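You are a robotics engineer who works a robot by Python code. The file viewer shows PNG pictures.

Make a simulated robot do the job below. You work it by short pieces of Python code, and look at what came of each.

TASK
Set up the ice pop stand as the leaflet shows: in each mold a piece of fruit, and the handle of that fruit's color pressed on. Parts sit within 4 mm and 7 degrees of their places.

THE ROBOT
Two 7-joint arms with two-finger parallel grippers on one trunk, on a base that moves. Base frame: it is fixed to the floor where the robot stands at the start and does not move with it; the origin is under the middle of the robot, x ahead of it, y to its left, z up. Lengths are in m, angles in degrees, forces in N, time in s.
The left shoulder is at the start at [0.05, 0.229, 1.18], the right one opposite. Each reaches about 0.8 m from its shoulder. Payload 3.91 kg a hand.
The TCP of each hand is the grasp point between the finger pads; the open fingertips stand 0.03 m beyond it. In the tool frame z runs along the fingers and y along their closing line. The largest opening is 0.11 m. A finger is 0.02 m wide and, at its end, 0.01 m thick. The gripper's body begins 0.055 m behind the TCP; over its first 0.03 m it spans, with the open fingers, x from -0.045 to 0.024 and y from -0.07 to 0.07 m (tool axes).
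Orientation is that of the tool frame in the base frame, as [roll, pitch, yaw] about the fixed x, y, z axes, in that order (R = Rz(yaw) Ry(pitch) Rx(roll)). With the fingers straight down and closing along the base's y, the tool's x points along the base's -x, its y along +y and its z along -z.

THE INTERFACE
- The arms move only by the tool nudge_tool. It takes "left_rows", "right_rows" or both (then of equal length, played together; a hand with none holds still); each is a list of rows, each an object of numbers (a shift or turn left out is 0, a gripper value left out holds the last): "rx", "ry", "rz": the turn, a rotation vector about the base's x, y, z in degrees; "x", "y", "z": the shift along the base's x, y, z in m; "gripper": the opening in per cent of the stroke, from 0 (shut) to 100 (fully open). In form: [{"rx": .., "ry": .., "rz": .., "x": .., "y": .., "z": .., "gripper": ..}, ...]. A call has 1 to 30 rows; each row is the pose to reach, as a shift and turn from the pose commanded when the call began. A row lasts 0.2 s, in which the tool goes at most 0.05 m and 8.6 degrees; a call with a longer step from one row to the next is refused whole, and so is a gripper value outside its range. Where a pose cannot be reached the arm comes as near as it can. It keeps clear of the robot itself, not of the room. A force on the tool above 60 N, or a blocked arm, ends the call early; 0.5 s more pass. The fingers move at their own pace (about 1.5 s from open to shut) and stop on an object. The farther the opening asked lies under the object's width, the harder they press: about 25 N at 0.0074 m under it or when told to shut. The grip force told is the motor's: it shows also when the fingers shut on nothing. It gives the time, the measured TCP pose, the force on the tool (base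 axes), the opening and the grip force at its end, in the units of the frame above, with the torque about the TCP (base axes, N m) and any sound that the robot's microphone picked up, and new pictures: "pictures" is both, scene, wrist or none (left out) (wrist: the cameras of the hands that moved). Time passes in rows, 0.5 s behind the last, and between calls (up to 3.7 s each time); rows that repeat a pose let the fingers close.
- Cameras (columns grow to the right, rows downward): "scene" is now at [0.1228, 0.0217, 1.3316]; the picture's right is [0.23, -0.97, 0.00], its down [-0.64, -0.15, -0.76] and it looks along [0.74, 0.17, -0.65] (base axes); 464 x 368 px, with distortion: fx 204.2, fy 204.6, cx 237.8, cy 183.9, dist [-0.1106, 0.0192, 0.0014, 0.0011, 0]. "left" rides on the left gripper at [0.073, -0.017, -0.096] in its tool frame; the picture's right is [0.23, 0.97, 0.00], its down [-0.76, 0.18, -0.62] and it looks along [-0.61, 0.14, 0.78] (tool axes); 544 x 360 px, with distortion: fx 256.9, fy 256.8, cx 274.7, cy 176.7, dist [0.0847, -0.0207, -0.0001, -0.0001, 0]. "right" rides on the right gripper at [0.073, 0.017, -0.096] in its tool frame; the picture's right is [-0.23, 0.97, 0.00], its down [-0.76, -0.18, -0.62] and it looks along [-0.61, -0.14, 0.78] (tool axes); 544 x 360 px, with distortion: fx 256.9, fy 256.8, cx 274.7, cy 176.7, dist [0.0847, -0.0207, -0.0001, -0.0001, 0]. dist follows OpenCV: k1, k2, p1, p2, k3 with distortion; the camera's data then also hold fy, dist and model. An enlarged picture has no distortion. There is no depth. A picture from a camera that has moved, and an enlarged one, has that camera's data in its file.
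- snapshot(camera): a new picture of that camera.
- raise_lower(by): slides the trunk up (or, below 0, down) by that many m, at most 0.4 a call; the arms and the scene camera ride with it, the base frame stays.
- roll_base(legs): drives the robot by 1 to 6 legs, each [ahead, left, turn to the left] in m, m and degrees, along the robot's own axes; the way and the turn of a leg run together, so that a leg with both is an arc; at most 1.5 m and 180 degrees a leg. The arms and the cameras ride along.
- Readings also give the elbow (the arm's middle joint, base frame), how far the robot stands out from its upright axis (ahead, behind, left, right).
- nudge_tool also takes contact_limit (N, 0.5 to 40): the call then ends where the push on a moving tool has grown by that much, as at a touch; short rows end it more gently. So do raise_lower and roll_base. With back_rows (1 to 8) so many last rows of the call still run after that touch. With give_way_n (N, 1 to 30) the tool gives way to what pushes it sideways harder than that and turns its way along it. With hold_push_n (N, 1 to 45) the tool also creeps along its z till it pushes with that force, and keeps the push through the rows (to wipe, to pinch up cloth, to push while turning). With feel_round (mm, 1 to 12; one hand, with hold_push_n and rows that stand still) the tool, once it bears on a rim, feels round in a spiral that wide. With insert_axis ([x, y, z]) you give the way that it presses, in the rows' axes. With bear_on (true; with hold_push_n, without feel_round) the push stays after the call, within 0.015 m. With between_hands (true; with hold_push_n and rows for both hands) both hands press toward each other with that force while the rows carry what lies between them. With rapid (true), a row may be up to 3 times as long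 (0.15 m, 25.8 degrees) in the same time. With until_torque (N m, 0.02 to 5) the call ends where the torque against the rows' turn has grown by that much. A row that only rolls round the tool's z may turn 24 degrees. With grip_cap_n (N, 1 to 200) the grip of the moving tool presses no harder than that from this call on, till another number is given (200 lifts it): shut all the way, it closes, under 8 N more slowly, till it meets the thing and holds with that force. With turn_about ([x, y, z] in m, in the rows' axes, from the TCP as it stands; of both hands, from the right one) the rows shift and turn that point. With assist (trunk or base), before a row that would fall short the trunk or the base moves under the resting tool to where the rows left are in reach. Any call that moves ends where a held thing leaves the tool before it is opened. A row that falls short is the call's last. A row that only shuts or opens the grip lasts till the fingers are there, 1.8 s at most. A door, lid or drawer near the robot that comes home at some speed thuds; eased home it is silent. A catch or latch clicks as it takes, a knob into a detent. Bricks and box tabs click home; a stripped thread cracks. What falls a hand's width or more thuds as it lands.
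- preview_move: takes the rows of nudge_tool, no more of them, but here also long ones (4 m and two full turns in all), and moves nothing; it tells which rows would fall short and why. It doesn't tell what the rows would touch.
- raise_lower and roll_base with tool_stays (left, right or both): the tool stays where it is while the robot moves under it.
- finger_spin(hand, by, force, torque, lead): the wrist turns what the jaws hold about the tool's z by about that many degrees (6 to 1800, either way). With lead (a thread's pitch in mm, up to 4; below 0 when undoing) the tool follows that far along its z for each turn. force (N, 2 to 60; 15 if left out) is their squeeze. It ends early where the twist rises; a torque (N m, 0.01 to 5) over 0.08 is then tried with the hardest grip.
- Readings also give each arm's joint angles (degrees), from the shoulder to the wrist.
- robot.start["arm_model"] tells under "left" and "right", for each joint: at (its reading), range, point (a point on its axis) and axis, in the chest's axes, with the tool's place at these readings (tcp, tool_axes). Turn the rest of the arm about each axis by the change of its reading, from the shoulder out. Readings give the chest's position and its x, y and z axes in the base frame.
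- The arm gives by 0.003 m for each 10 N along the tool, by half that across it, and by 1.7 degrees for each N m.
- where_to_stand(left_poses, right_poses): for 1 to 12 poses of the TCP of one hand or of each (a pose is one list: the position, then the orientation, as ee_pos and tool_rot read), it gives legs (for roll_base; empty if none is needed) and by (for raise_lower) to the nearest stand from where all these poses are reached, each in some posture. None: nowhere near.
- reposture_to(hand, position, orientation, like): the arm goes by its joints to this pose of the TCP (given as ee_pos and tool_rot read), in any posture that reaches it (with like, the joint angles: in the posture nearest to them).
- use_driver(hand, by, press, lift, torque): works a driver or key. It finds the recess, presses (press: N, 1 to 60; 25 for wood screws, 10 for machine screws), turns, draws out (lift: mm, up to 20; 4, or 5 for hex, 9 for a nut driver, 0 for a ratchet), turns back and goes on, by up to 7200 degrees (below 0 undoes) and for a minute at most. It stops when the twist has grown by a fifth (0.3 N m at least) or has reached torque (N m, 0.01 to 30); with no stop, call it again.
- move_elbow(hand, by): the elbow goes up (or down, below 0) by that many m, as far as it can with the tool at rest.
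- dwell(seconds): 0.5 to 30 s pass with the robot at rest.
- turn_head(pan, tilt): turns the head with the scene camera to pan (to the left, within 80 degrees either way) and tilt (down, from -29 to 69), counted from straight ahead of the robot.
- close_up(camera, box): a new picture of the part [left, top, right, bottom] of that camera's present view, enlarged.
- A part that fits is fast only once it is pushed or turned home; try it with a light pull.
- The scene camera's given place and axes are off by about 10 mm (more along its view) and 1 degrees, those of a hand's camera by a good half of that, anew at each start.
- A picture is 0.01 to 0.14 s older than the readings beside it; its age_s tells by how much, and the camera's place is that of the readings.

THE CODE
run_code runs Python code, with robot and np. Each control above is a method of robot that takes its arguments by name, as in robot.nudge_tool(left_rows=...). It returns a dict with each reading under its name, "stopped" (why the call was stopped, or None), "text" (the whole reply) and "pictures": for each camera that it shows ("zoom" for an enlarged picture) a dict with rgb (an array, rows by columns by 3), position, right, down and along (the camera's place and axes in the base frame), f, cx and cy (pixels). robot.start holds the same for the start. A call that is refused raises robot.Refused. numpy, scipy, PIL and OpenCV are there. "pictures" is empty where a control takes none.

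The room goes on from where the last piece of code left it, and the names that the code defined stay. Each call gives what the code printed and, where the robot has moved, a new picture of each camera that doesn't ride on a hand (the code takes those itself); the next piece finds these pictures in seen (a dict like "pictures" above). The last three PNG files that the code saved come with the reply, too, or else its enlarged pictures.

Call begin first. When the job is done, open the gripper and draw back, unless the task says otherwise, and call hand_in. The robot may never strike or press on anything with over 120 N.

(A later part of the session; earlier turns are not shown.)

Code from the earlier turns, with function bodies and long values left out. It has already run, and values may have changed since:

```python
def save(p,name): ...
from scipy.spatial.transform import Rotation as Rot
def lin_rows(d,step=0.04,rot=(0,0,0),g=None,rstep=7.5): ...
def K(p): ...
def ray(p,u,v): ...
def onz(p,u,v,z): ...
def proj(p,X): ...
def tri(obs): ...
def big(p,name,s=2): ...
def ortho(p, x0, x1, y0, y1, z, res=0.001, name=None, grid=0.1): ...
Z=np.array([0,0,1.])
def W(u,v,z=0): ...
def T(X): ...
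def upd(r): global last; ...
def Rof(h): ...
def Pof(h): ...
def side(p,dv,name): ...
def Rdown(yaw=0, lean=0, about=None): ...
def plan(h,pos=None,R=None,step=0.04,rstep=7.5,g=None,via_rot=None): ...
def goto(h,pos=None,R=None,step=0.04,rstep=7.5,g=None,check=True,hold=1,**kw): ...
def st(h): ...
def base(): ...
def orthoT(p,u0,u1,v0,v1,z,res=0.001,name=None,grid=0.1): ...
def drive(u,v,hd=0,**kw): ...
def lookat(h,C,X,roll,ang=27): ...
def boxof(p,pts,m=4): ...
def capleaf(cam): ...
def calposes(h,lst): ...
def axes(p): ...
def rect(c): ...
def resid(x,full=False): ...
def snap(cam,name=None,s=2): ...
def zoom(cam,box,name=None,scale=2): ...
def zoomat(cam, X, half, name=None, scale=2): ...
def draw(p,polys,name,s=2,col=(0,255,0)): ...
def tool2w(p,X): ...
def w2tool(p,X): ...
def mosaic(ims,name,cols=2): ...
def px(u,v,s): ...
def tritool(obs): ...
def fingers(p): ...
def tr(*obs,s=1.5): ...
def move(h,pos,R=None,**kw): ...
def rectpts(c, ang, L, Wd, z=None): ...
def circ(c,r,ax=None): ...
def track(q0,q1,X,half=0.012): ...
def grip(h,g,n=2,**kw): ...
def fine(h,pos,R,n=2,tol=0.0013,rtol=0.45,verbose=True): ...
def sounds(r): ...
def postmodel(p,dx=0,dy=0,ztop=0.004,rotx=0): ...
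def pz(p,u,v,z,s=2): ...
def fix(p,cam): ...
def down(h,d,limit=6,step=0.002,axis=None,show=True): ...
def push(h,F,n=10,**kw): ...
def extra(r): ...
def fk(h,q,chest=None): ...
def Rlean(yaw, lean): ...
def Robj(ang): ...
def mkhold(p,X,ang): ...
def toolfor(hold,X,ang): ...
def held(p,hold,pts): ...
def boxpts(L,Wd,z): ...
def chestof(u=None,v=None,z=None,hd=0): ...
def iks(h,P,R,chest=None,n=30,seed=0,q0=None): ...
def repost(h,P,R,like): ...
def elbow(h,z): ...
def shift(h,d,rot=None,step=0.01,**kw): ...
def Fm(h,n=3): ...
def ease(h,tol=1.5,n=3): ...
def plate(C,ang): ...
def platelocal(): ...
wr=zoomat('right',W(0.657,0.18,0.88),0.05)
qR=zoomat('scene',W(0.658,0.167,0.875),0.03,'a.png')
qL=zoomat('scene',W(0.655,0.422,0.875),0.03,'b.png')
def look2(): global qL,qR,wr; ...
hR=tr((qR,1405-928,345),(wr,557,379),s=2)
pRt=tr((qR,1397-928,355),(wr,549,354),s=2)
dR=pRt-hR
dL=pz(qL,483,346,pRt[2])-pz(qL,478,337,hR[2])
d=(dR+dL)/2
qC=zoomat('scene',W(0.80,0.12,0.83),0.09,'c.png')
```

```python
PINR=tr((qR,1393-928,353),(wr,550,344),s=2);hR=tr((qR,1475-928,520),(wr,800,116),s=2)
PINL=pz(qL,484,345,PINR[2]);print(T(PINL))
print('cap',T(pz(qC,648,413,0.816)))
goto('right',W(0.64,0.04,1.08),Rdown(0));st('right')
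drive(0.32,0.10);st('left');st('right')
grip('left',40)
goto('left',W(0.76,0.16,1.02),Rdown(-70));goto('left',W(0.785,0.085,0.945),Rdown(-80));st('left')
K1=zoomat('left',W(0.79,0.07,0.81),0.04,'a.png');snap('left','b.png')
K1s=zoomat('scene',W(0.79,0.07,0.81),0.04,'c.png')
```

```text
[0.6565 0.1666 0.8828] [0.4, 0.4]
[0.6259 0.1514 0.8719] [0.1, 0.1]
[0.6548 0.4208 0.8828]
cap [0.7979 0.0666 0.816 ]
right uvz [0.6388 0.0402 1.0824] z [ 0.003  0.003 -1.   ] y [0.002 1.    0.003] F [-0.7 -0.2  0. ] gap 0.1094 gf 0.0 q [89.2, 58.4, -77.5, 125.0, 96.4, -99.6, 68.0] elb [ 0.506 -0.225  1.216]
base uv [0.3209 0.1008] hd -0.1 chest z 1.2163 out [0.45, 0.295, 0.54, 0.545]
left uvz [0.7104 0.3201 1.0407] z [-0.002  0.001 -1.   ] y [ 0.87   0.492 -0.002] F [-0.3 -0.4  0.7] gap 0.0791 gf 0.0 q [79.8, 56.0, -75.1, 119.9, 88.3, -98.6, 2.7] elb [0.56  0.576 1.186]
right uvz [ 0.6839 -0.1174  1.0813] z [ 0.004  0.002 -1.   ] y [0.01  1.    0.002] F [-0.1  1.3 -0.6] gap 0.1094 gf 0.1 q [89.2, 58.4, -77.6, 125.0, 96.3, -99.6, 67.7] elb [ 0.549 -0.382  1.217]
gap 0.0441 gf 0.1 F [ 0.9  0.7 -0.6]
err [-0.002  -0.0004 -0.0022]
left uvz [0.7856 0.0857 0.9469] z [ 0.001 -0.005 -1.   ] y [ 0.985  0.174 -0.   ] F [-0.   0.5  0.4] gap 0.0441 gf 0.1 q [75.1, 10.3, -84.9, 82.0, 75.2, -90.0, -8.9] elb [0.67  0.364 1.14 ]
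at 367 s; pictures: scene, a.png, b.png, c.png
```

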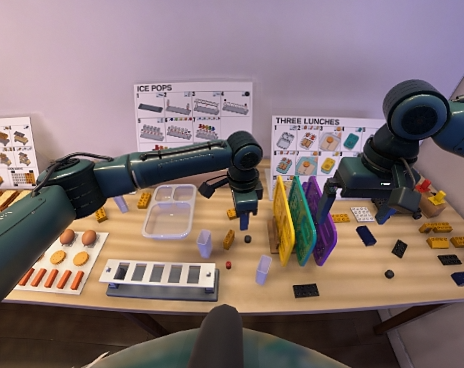

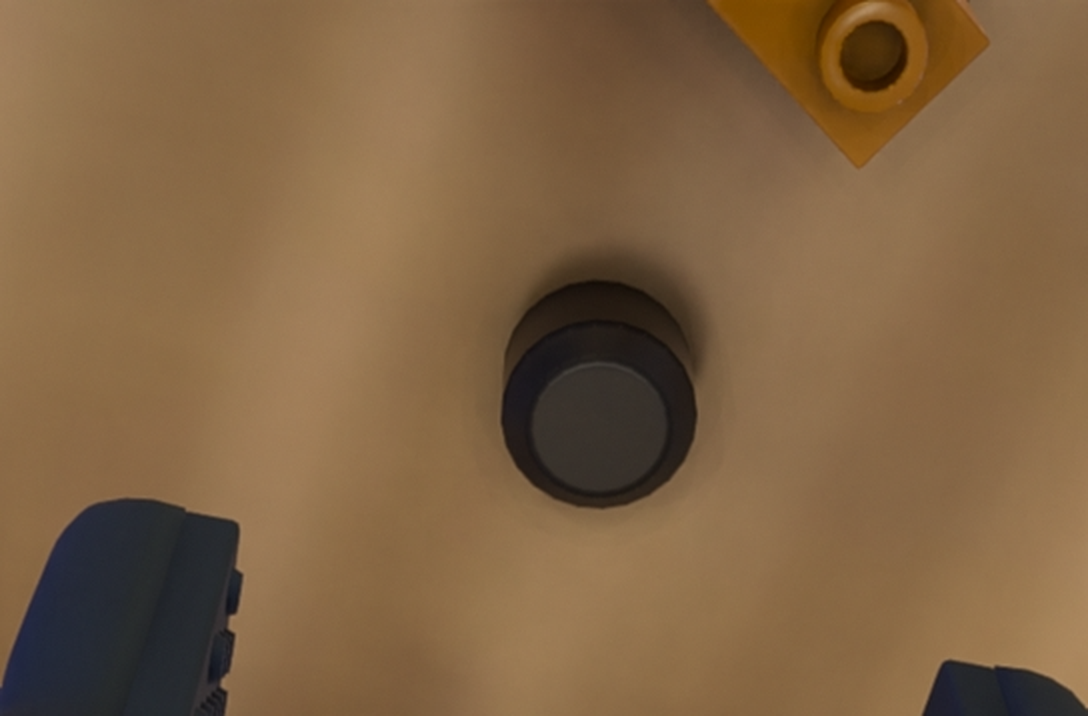

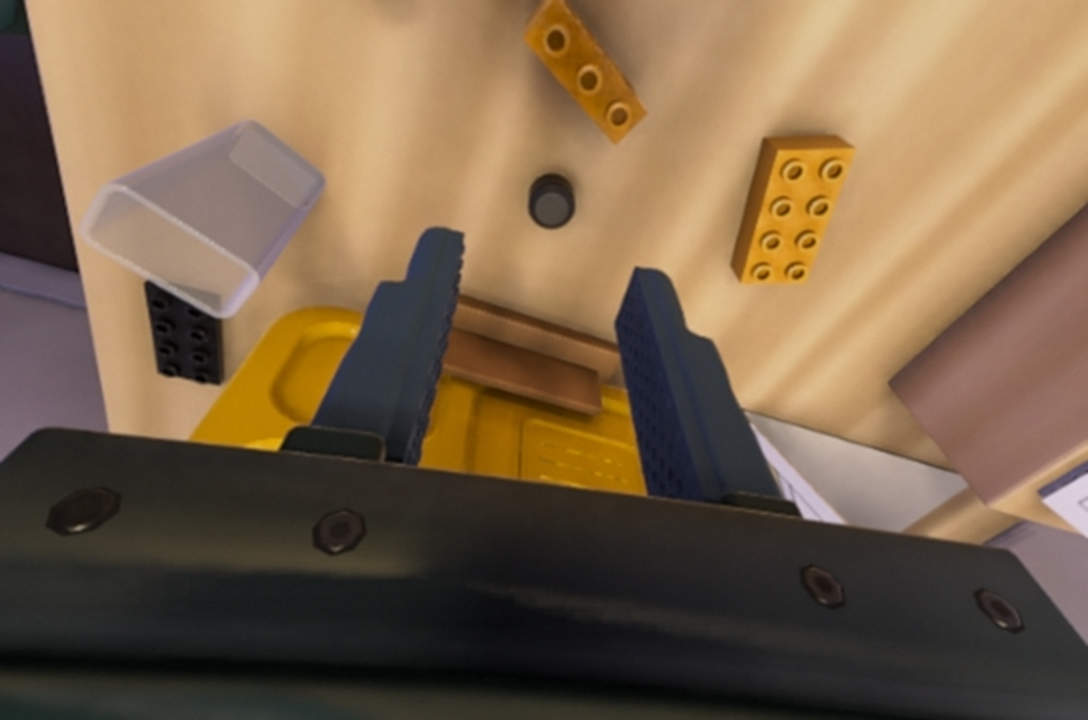

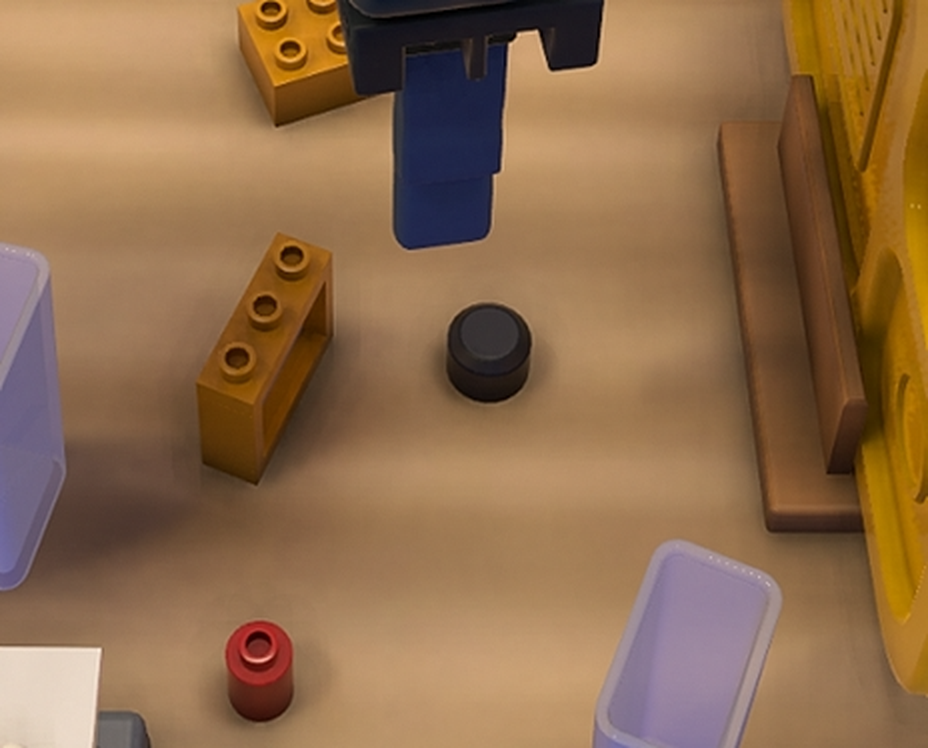

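```python
C1=tr((K1,599,427),(K1s,490,333),s=2)
print('dia',np.linalg.norm(pz(K1,501,415,C1[2]-0.003)-pz(K1,697,412,C1[2]-0.003)))
Kf=snap('left')
m1=tr((Kf,262,275),(K1s,672,537),s=2);m2=tr((Kf,226,322),(K1s,786,579),s=2)
def capm(C): return [circ(C,0.007),circ(C-Z*0.003,0.01),circ([C[0],C[1],0.802],0.01)]
draw(K1,capm(C1),'a.png')
```

```text
[0.798  0.0657 0.815 ] [0.7, 0.7]
dia 0.021974501662386226
[0.7041 0.0325 0.884 ] [1.3, 1.3]
[0.6944 0.0094 0.8859] [0.9, 0.9]
at 367 s; pictures: a.png
```

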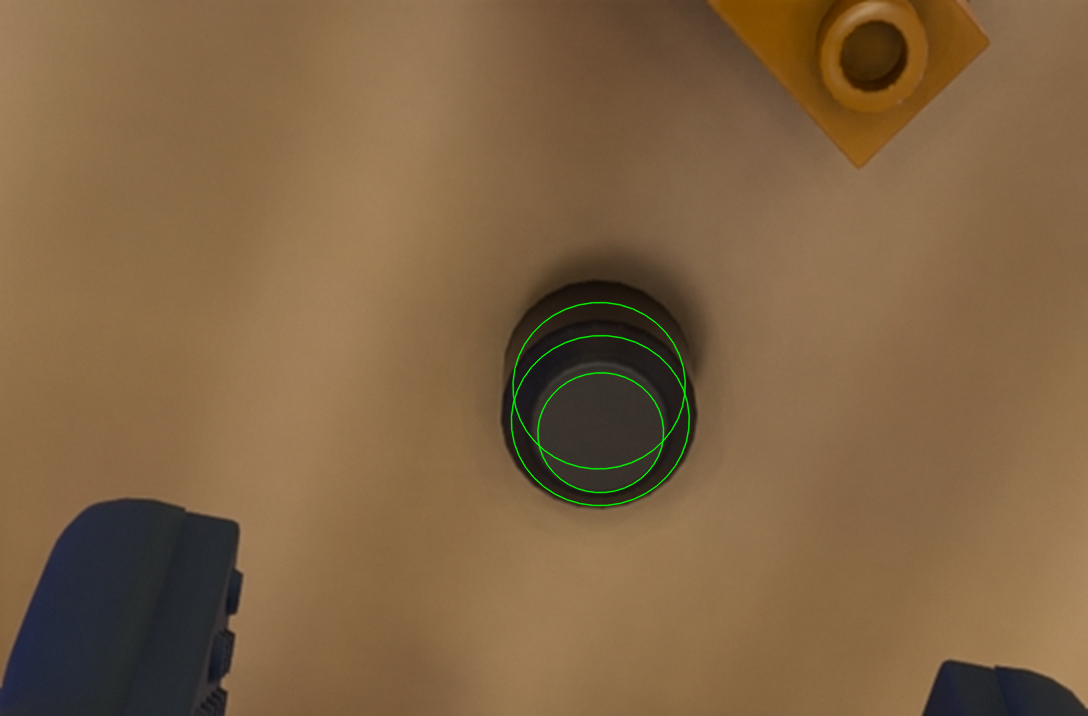

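```python
def capm(C): return [circ(C,0.0077),circ(C-Z*0.003,0.011),circ(C-Z*0.015,0.011)]
C1=W(0.798,0.066,0.8168)
R=Rdown(-90)
grip('left',34)
move('left',np.r_[C1[:2],0.88],R)
r=goto('left',np.r_[C1[:2],0.833],R,step=0.01,contact_limit=4);st('left')
K2=zoomat('left',C1,0.025);draw(K2,capm(C1)+fingers(K2),'a.png');print(T(K2['tcp']))
```

```text
gap 0.0369 gf 0.0 F [ 0.  -0.4 -0.7]
left uvz [0.7992 0.0668 0.8335] z [-0.002  0.002 -1.   ] y [ 1.     0.    -0.002] F [-0.6 -0.5  0.1] gap 0.0369 gf 0.1 q [67.1, 2.3, -92.0, 64.2, 70.4, -77.9, -25.5] elb [0.658 0.319 1.093]
[0.7986 0.0653 0.8332]
at 371 s; pictures: scene, a.png
```

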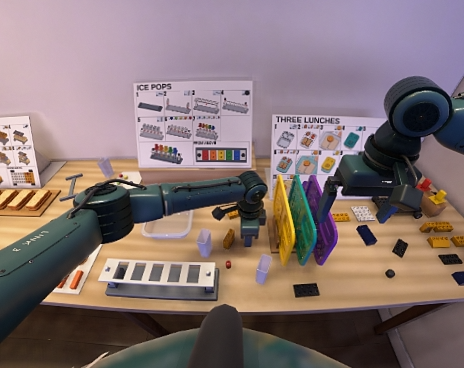

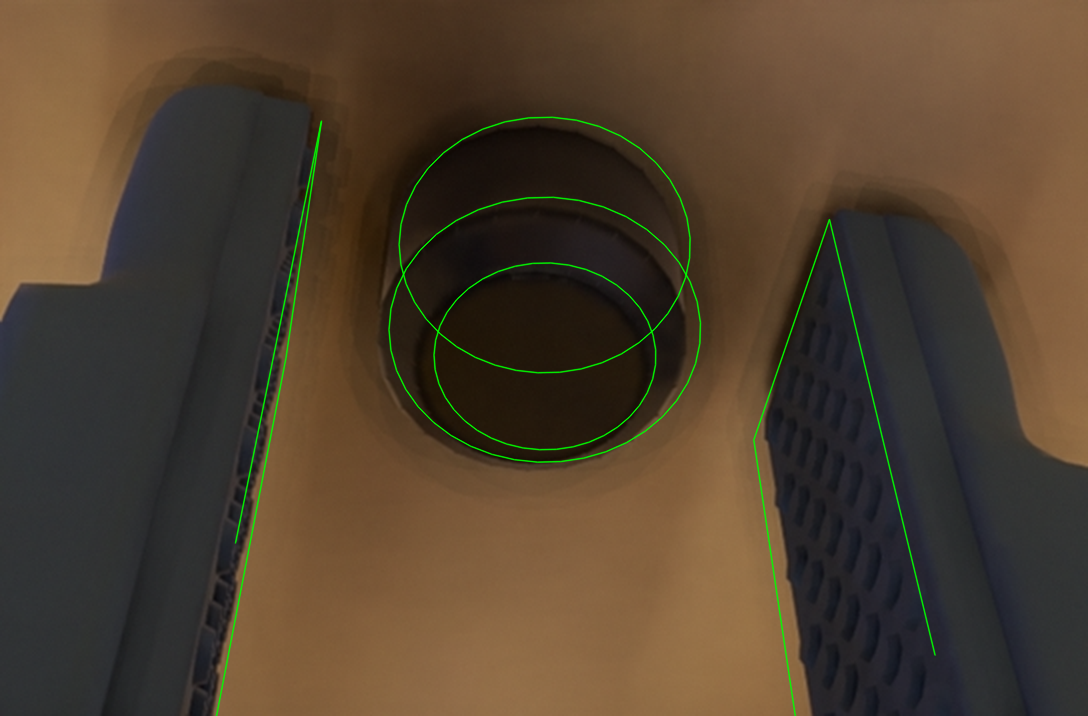

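```python
shift('left',W(-0.001,-0.0005,-0.0008))
grip('left',0,3)
K3=zoomat('left',C1,0.025)
goto('left',Pof('left')+Z*0.05,step=0.02);goto('left',W(0.78,0.10,1.0))
goto('left',W(0.66,0.40,0.98),Rdown(-60));st('left')
K4=zoomat('left',tool2w(snap('left'),[0,0,0.02]),0.025)
HC=dict(t=np.array([0.0,0,0.0155]),R=Rot.from_euler('xyz',[180,0,180],degrees=True))
def caploc(): 
    ax=(np.array([1.,0,0]),np.array([0,1.,0]))
    return [circ([0,0,0],0.0077,ax),circ([0,0,-0.003],0.011,ax),circ([0,0,-0.015],0.011,ax)]
mosaic([draw(q,[held(q,HC,x) for x in caploc()],None,1.5) for q in(K3,K4)],'a.png');print(T(K3['tcp']))
```

```text
gap 0.0199 gf 25.1 F [ 0.1 -0.1 -0.2]
err [-0.0011  0.0027 -0.0015]
err [ 0.001  -0.0052 -0.0006]
err [ 0.0012 -0.0002  0.0029]
left uvz [0.6612 0.3998 0.9829] z [ 0.002 -0.003 -1.   ] y [ 0.863  0.505 -0.   ] F [ 0.1  1.7 -0.8] gap 0.0199 gf 25.0 q [70.6, 76.2, -78.0, 128.6, 82.2, -87.3, -7.6] elb [0.458 0.623 1.188]
[0.7973 0.0653 0.8335]
at 378 s; pictures: scene, a.png
```

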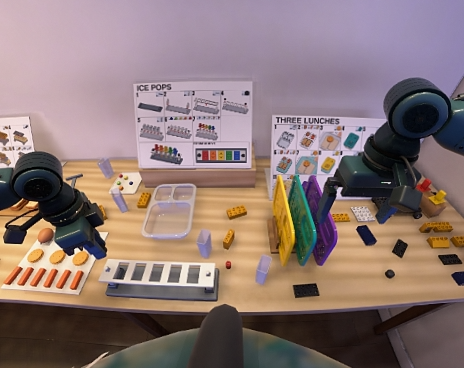

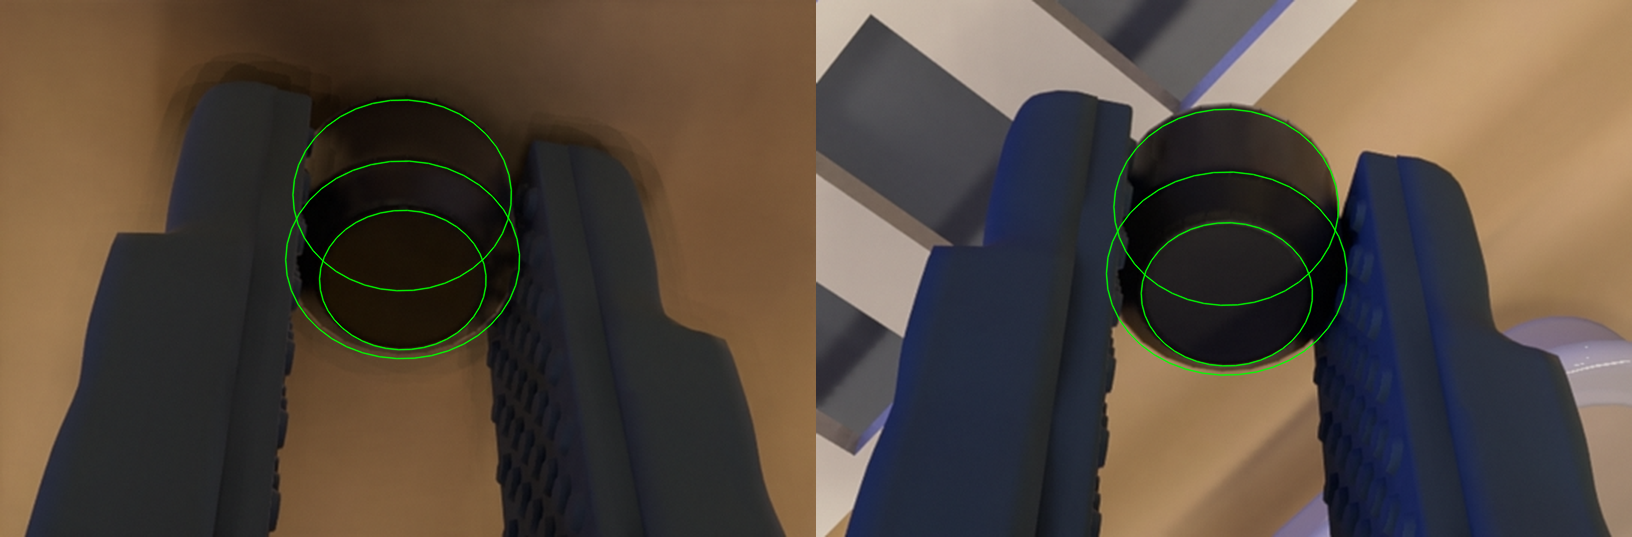

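```python
R=Rdown(-90)
move('left',PINL+Z*(0.031+0.04),R);st('left')
K5=zoomat('left',PINL+Z*0.01,0.035)
def standm(z=0.8718):
    c=(PINL+PINR)/2;c[2]=z;d=T(PINL-PINR);a=np.degrees(np.arctan2(d[1],d[0]));Rr=Robj(a)
    out=[rectpts(c,a,0.283,0.0585)]
    for k in range(-2,3): out.append(rectpts(c+Rr.apply([0.0455*k,0,0]),a,0.0272,0.0445))
    return out
draw(K5,[held(K5,HC,x) for x in caploc()]+[(x,(255,0,0)) for x in standm()+[circ(PINL,0.003)]],'a.png');print(T(K5['tcp']))
```

```text
err [-0.0021  0.0025 -0.0005]
left uvz [0.6547 0.4204 0.9541] z [ 0.007 -0.003 -1.   ] y [1.    0.    0.007] F [0.5 0.2 0. ] gap 0.0199 gf 25.6 q [66.3, 79.4, -79.9, 127.6, 78.3, -82.0, -41.5] elb [0.439 0.63  1.189]
[0.6547 0.4189 0.9556]
at 380 s; pictures: scene, a.png
```

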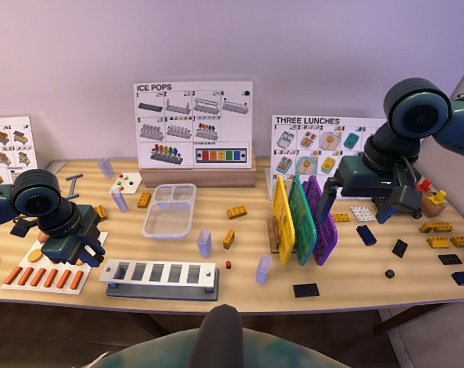

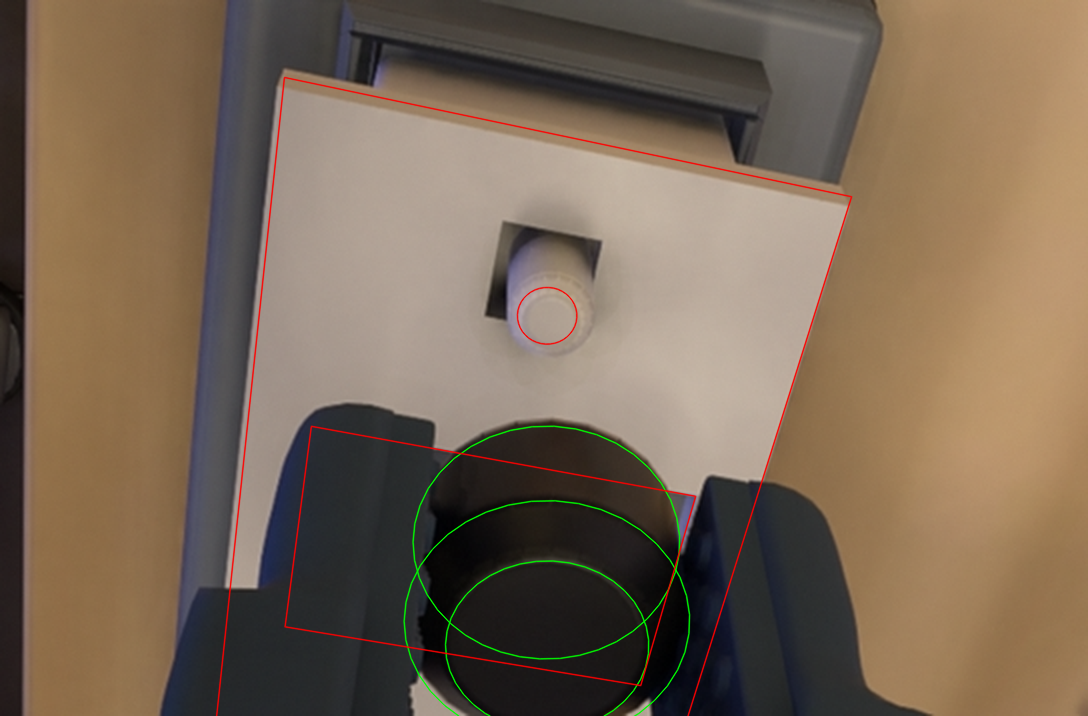

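```python
pin=pz(K5,549,319,PINL[2]);cb=held(K5,HC,[[0,0,-0.0155]])[0];print(T(pin),T(cb))
shift('left',pin+Z*0.003-cb,rot=(R*Rof('left').inv()).as_rotvec(degrees=True)*0.7,step=0.01)
K6=zoomat('left',PINL,0.035)
draw(K6,[held(K6,HC,x) for x in caploc()]+[(x,(255,0,0)) for x in standm()+[circ(PINL,0.003)]],'a.png');print(T(held(K6,HC,[[0,0,-0.0155]])[0]))
print(T(pz(K5,281,84,0.8718)),T(pz(K5,847,205,0.8718)))
zoomat('scene',PINL,0.03,'b.png')
```

```text
[0.6551 0.4205 0.8828] [0.6548 0.4188 0.9246]
[0.6559 0.4224 0.8843]
[0.6253 0.4343 0.8718] [0.6838 0.4344 0.8718]
at 382 s; pictures: scene, a.png, b.png
```

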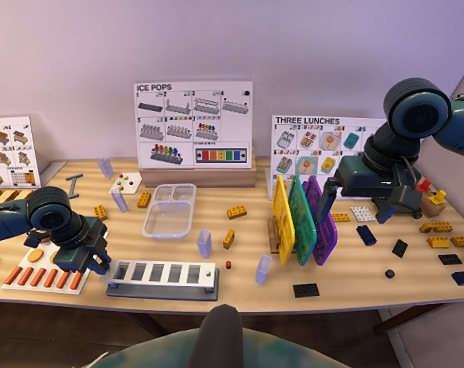

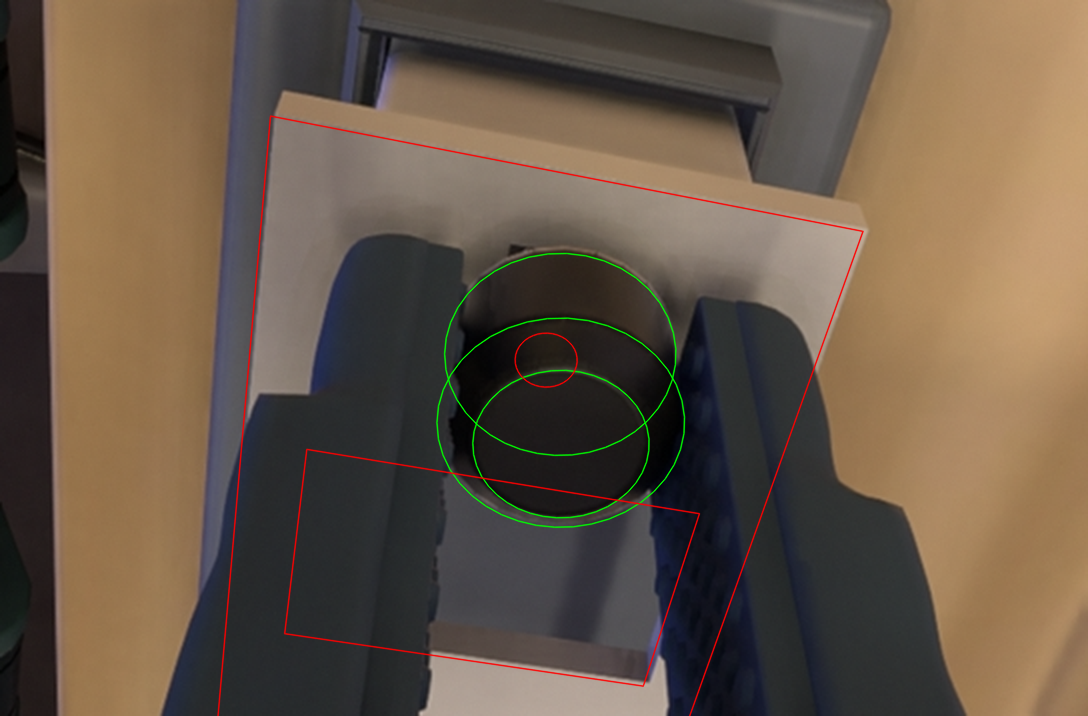

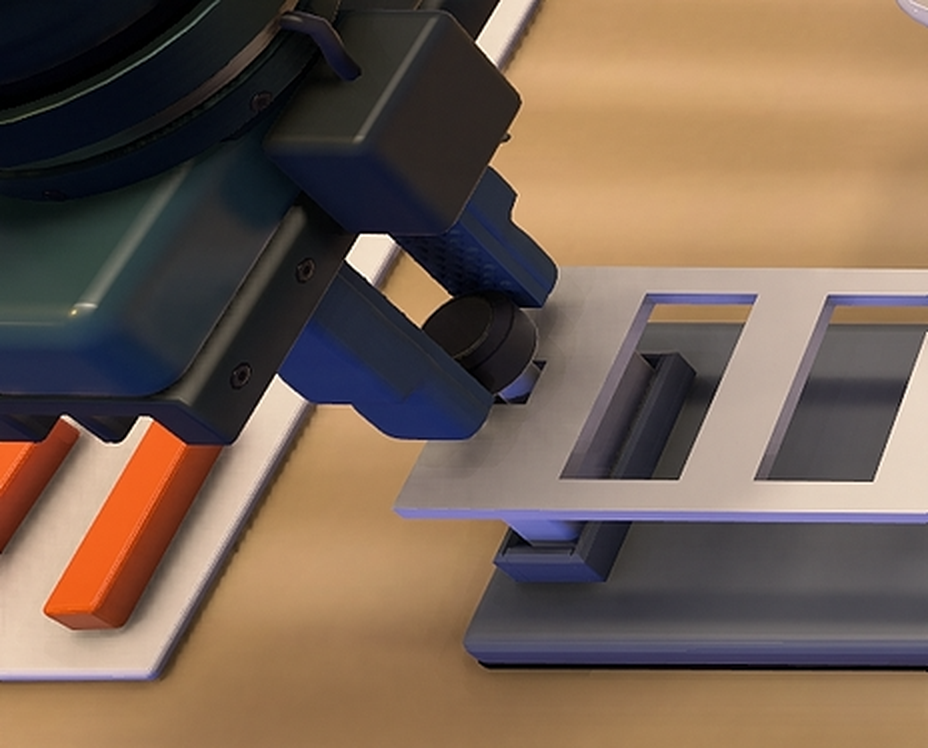

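```python
off=(pz(K6,276,114,0.8718)+pz(K6,868,230,0.8718)-pz(K5,281,84,0.8718)-pz(K5,847,205,0.8718))/2
d=pin+off-held(K6,HC,[[0,0,-0.0155]])[0];print(T(off),T(d));d[2]=0
if np.linalg.norm(d)>0.0007: shift('left',d*0.9)
z0=Pof('left')[2]
r=down('left',0.015,5,step=0.0012)
K7=zoomat('left',PINL,0.035)
draw(K7,[held(K7,HC,x) for x in caploc()]+[(x,(255,0,0)) for x in standm()+[circ(PINL,0.003)]],'a.png');print(T(held(K7,HC,[[0,0,-0.0155]])[0]))
zoomat('scene',PINL,0.03,'b.png')
```

```text
[0.0007 0.0011 0.    ] [-0.0001 -0.0008 -0.0015]
down: stopped in row 13 (left hand): the force on the tool changed by as much as was asked; the commanded pose now lies on the row's line, as far along as the tool got [0.656  0.4212 0.9038] F [0.2 0.5 0.7] M [ 0.05  0.08 -0.02] ['heard: snap']
[0.6552 0.42   0.8736]
at 385 s; pictures: scene, a.png, b.png
```

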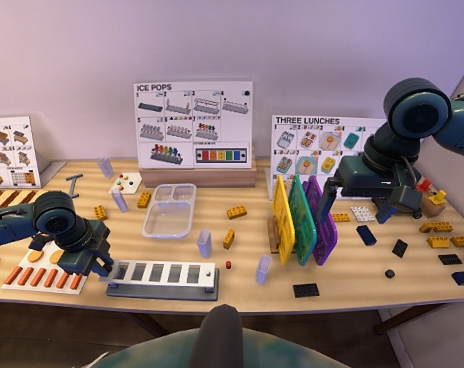

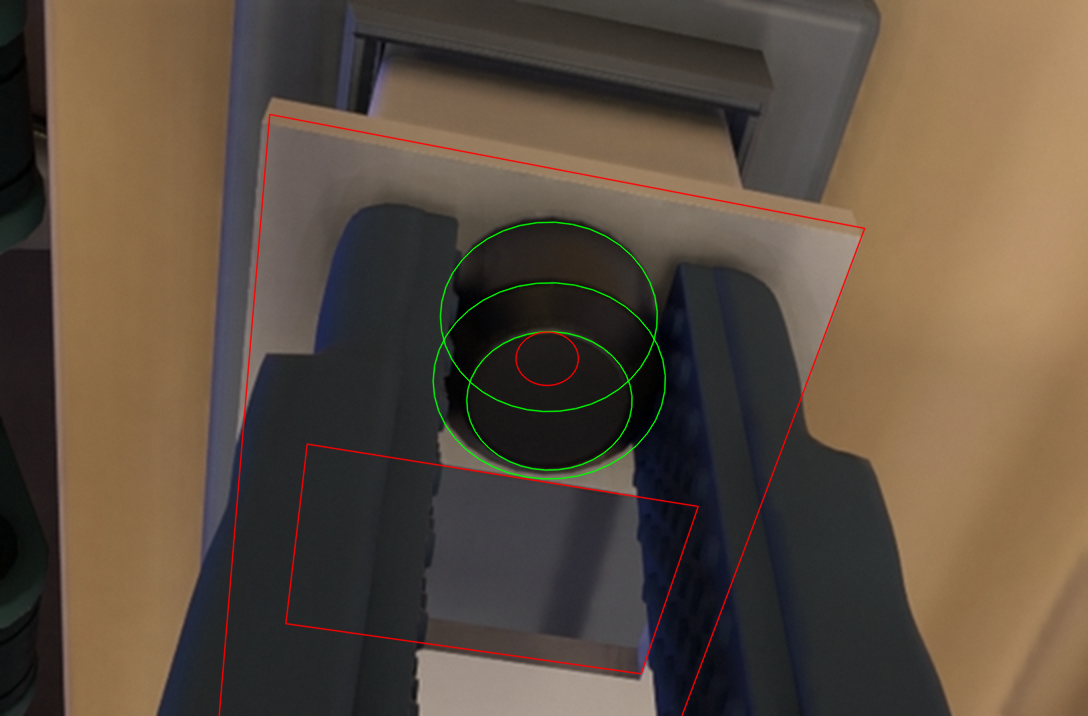

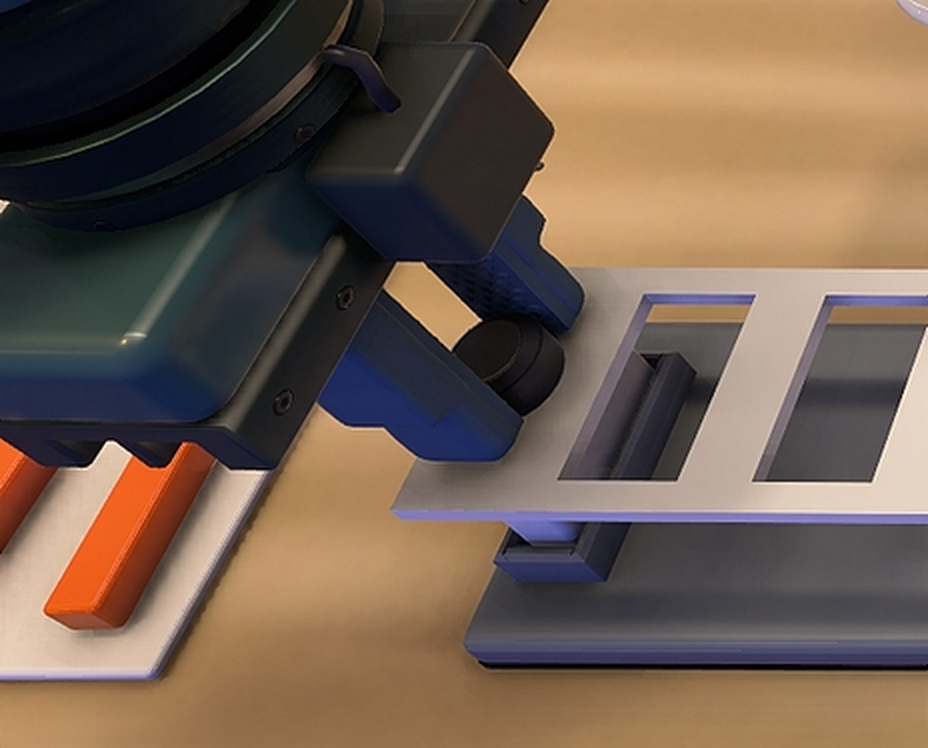

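```python
r=down('left',0.008,12,step=0.001)
grip('left',36)
goto('left',Pof('left')+Z*0.05,step=0.015)
K8=zoomat('left',PINL,0.035,'a.png')
goto('left',W(0.68,0.36,1.05),Rdown(-30));st('left')
drive(0.32,-0.05);st('right')
grip('right',36)
goto('right',W(0.66,-0.335,0.93),Rdown(0));st('right')
K1=zoomat('right',W(0.677,-0.337,0.81),0.03,'b.png');K1s=zoomat('scene',W(0.677,-0.337,0.81),0.03,'c.png')
```

```text
down: stopped in row 7 (left hand): the force on the tool changed by as much as was asked; the commanded pose now lies on the row's line, as far along as the tool got [0.6564 0.4206 0.9037] F [-0.1  0.7  2.1] M [0.09 0.05 0.  ] []
gap 0.039 gf 0.0 F [ 0.3  0.5 -0.2]
err [ 0.0011 -0.0028 -0.0018]
left uvz [0.6811 0.3572 1.0482] z [ 0.006  0.    -1.   ] y [0.494 0.869 0.003] F [ 0.4 -1.   0.5] gap 0.039 gf 0.1 q [76.2, 65.6, -69.7, 126.4, 89.7, -99.5, 30.2] elb [0.512 0.602 1.191]
base uv [ 0.3187 -0.0428] hd 0.3 chest z 1.2174 out [0.408, 0.295, 0.57, 0.545]
right uvz [ 0.6844 -0.2594  1.0821] z [ 0.004  0.003 -1.   ] y [0.005 1.    0.003] F [ 0.4  0.2 -0.1] gap 0.1094 gf 0.1 q [89.0, 58.5, -77.7, 125.0, 96.1, -99.5, 67.7] elb [ 0.552 -0.525  1.219]
gap 0.0393 gf 0.1 F [ 0.5 -0.3 -0.4]
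err [ 0.0022  0.0034 -0.0024]
right uvz [ 0.6622 -0.3316  0.9276] z [ 0.004  0.003 -1.   ] y [0.005 1.    0.003] F [ 0.2 -0.2 -0.4] gap 0.0393 gf 0.0 q [68.7, 72.8, -87.3, 126.1, 74.3, -79.3, 55.3] elb [ 0.478 -0.563  1.179]
at 397 s; pictures: scene, a.png, b.png, c.png
```

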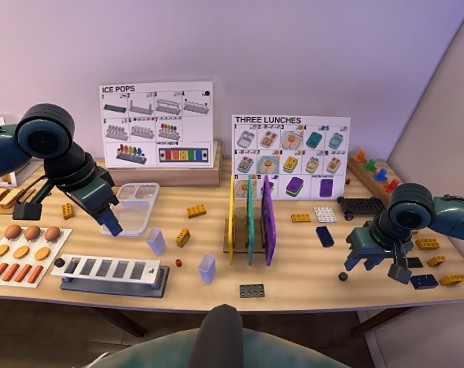

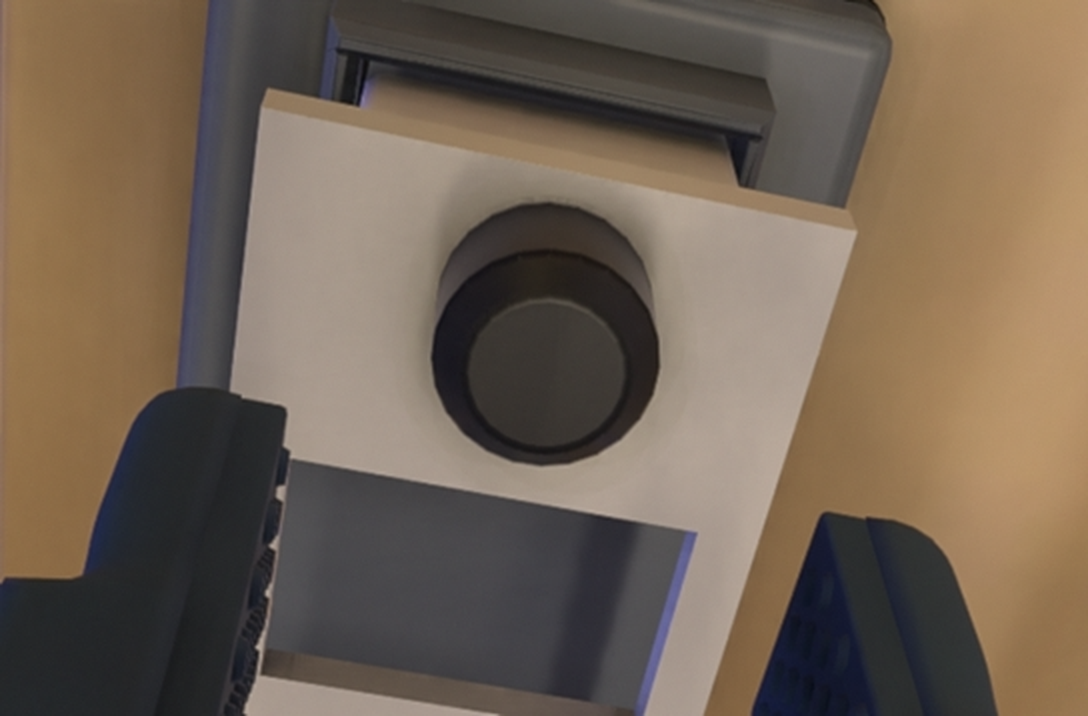

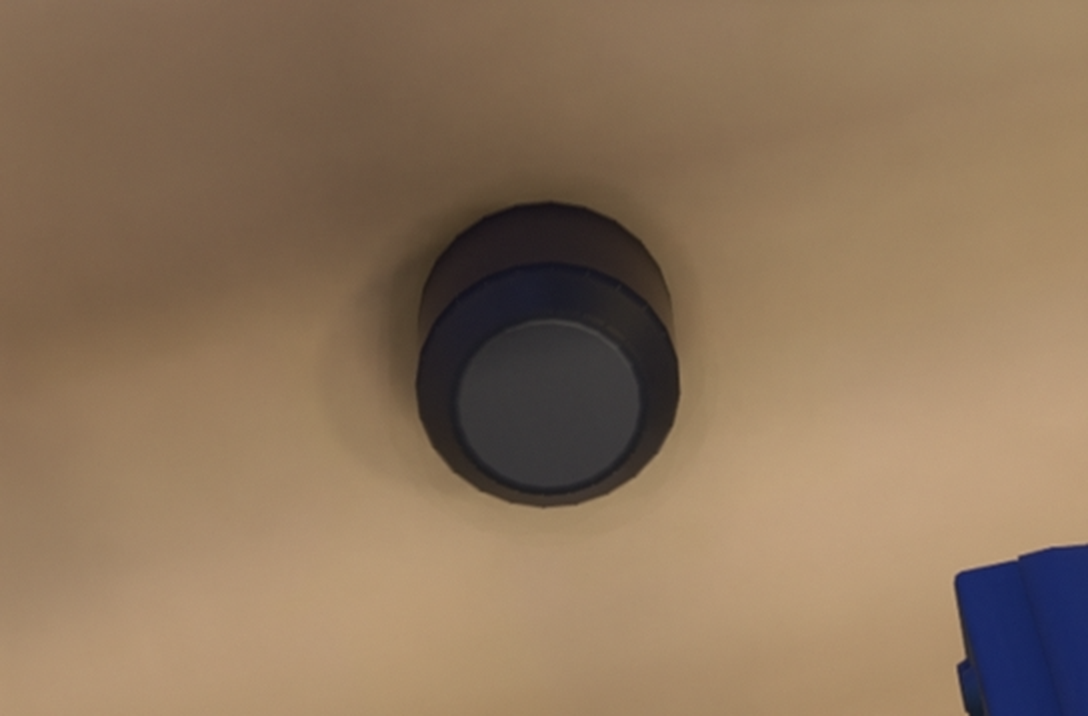

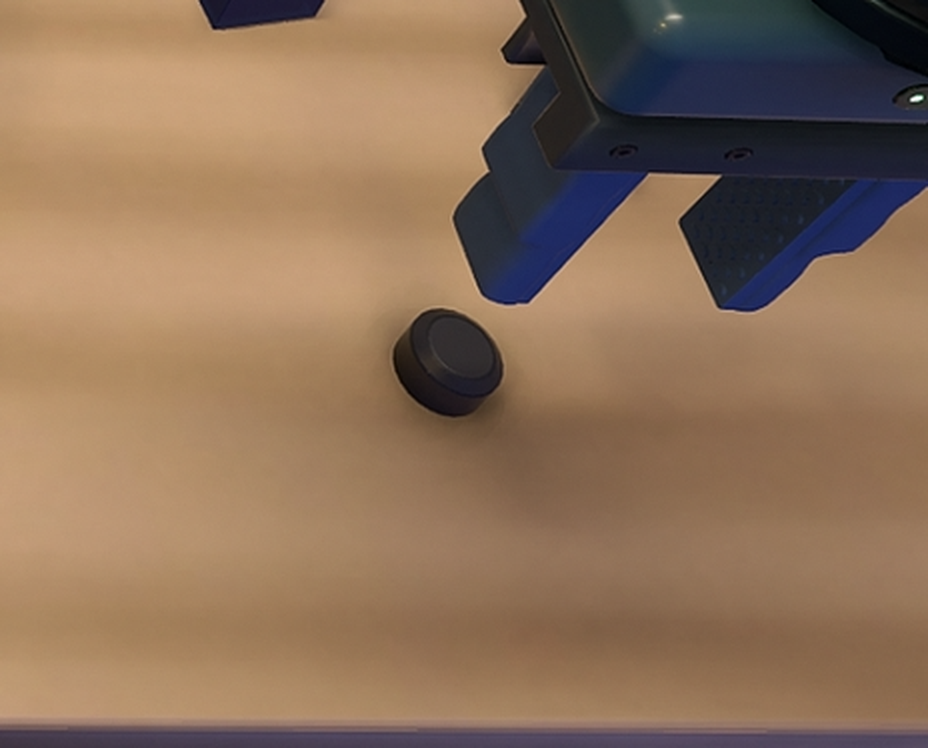

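```python
C2=tr((K1,549,405),(K1s,460,346),s=2);C2=pz(K1,549,405,0.8172);print(T(C2))
R=Rdown(0)
move('right',np.r_[C2[:2],0.87],R)
r=goto('right',np.r_[C2[:2],0.833],R,step=0.01,contact_limit=4);st('right')
K2=zoomat('right',C2,0.025);draw(K2,capm(C2)+fingers(K2),'a.png');print(T(K2['tcp']))
```

```text
[ 0.6771 -0.3368  0.8187] [0.4, 0.4]
[ 0.6774 -0.3369  0.8172]
err [-0.0005 -0.0034  0.0013]
right uvz [ 0.6769 -0.3382  0.8336] z [ 0.004  0.003 -1.   ] y [0.003 1.    0.003] F [-0.1  0.1  0.5] gap 0.0393 gf 0.0 q [62.0, 66.1, -94.9, 113.8, 66.0, -67.2, 53.6] elb [ 0.5   -0.549  1.149]
[ 0.6775 -0.337   0.834 ]
at 401 s; pictures: scene, a.png
```

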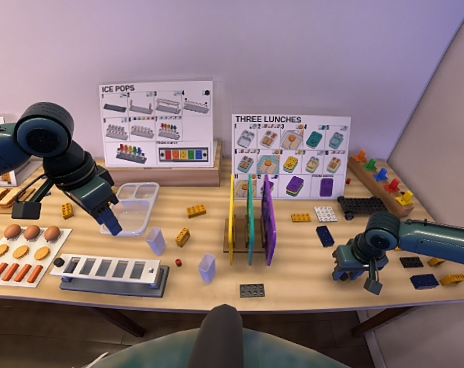

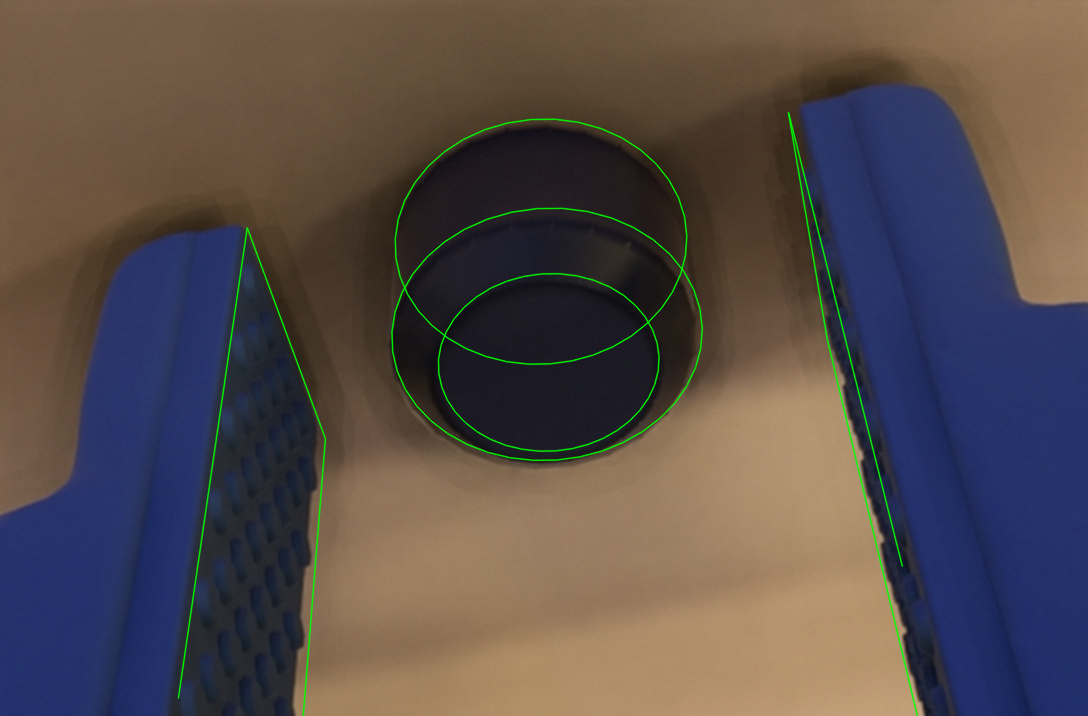

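```python
grip('right',0,3)
goto('right',Pof('right')+Z*0.05,step=0.02);goto('right',W(0.66,-0.27,1.08));st('right')
drive(0.29,0.27)
goto('right',W(0.657,0.14,1.04),Rdown(70));R=Rdown(90)
move('right',PINR+Z*(0.031+0.04),R);st('right')
K5=zoomat('right',PINR+Z*0.01,0.035)
HC=dict(t=np.array([-0.0003,0,0.0158]),R=Rot.from_euler('xyz',[180,0,180],degrees=True))
draw(K5,[held(K5,HC,x) for x in caploc()]+[(x,(255,0,0)) for x in standm()+[circ(PINR,0.003)]],'a.png');print(T(K5['tcp']))
```

```text
gap 0.0206 gf 25.0 F [-0.4  0.3  0.1]
right uvz [ 0.6604 -0.2721  1.0803] z [ 0.004  0.003 -1.   ] y [0.003 1.    0.003] F [-1.3  0.5 -0.1] gap 0.0206 gf 25.2 q [87.4, 62.6, -75.4, 130.2, 97.1, -99.9, 68.6] elb [ 0.535 -0.541  1.214]
base uv [0.2908 0.2692] hd 0.4 chest z 1.2176 out [0.408, 0.295, 0.57, 0.557]
right uvz [0.6561 0.1658 0.9547] z [ 0. -0. -1.] y [-1.     0.002 -0.   ] F [ 0.1 -0.7  0.2] gap 0.0206 gf 25.4 q [75.7, 37.4, -88.4, 118.9, 76.6, -89.2, -8.3] elb [ 0.593 -0.127  1.154]
[0.6562 0.1664 0.9543]
at 412 s; pictures: scene, a.png
```

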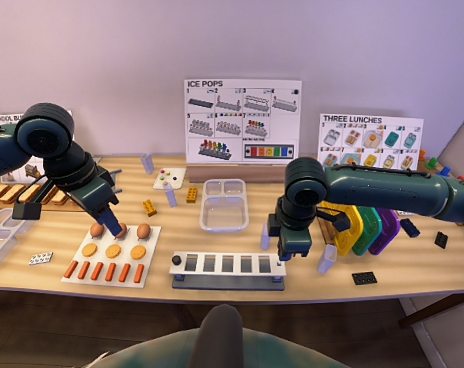

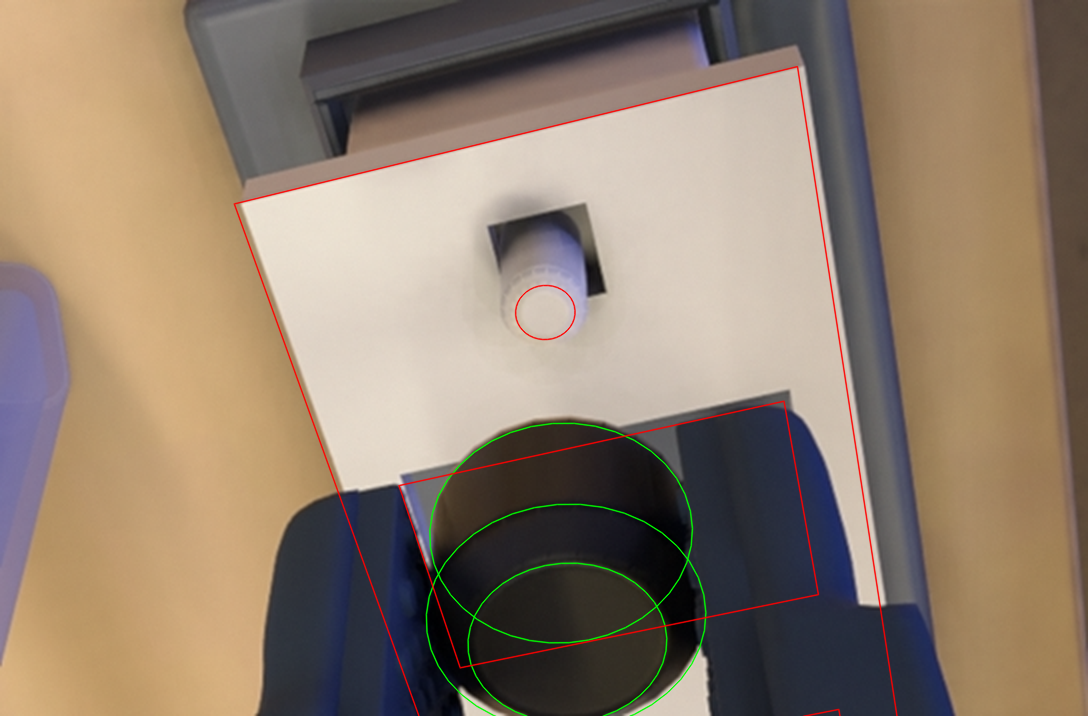

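```python
HC['t']=np.array([0.0002,0.0001,0.0158])
pin=pz(K5,545,313,PINR[2]);cb=held(K5,HC,[[0,0,-0.0155]])[0];print(T(pin),T(cb))
shift('right',pin+Z*0.0035-cb,step=0.01)
K6=zoomat('right',PINR,0.035)
draw(K6,[held(K6,HC,x) for x in caploc()]+[(x,(255,0,0)) for x in standm()+[circ(PINR,0.003)]],'a.png');print(T(held(K6,HC,[[0,0,-0.0155]])[0]))
print(T(pz(K5,240,202,0.8718)),T(pz(K5,805,66,0.8718)))
```

```text
[0.6565 0.1666 0.8828] [0.6561 0.1662 0.923 ]
[0.6572 0.1665 0.8854]
[0.6851 0.1524 0.8718] [0.6265 0.1522 0.8718]
at 413 s; pictures: scene, a.png
```

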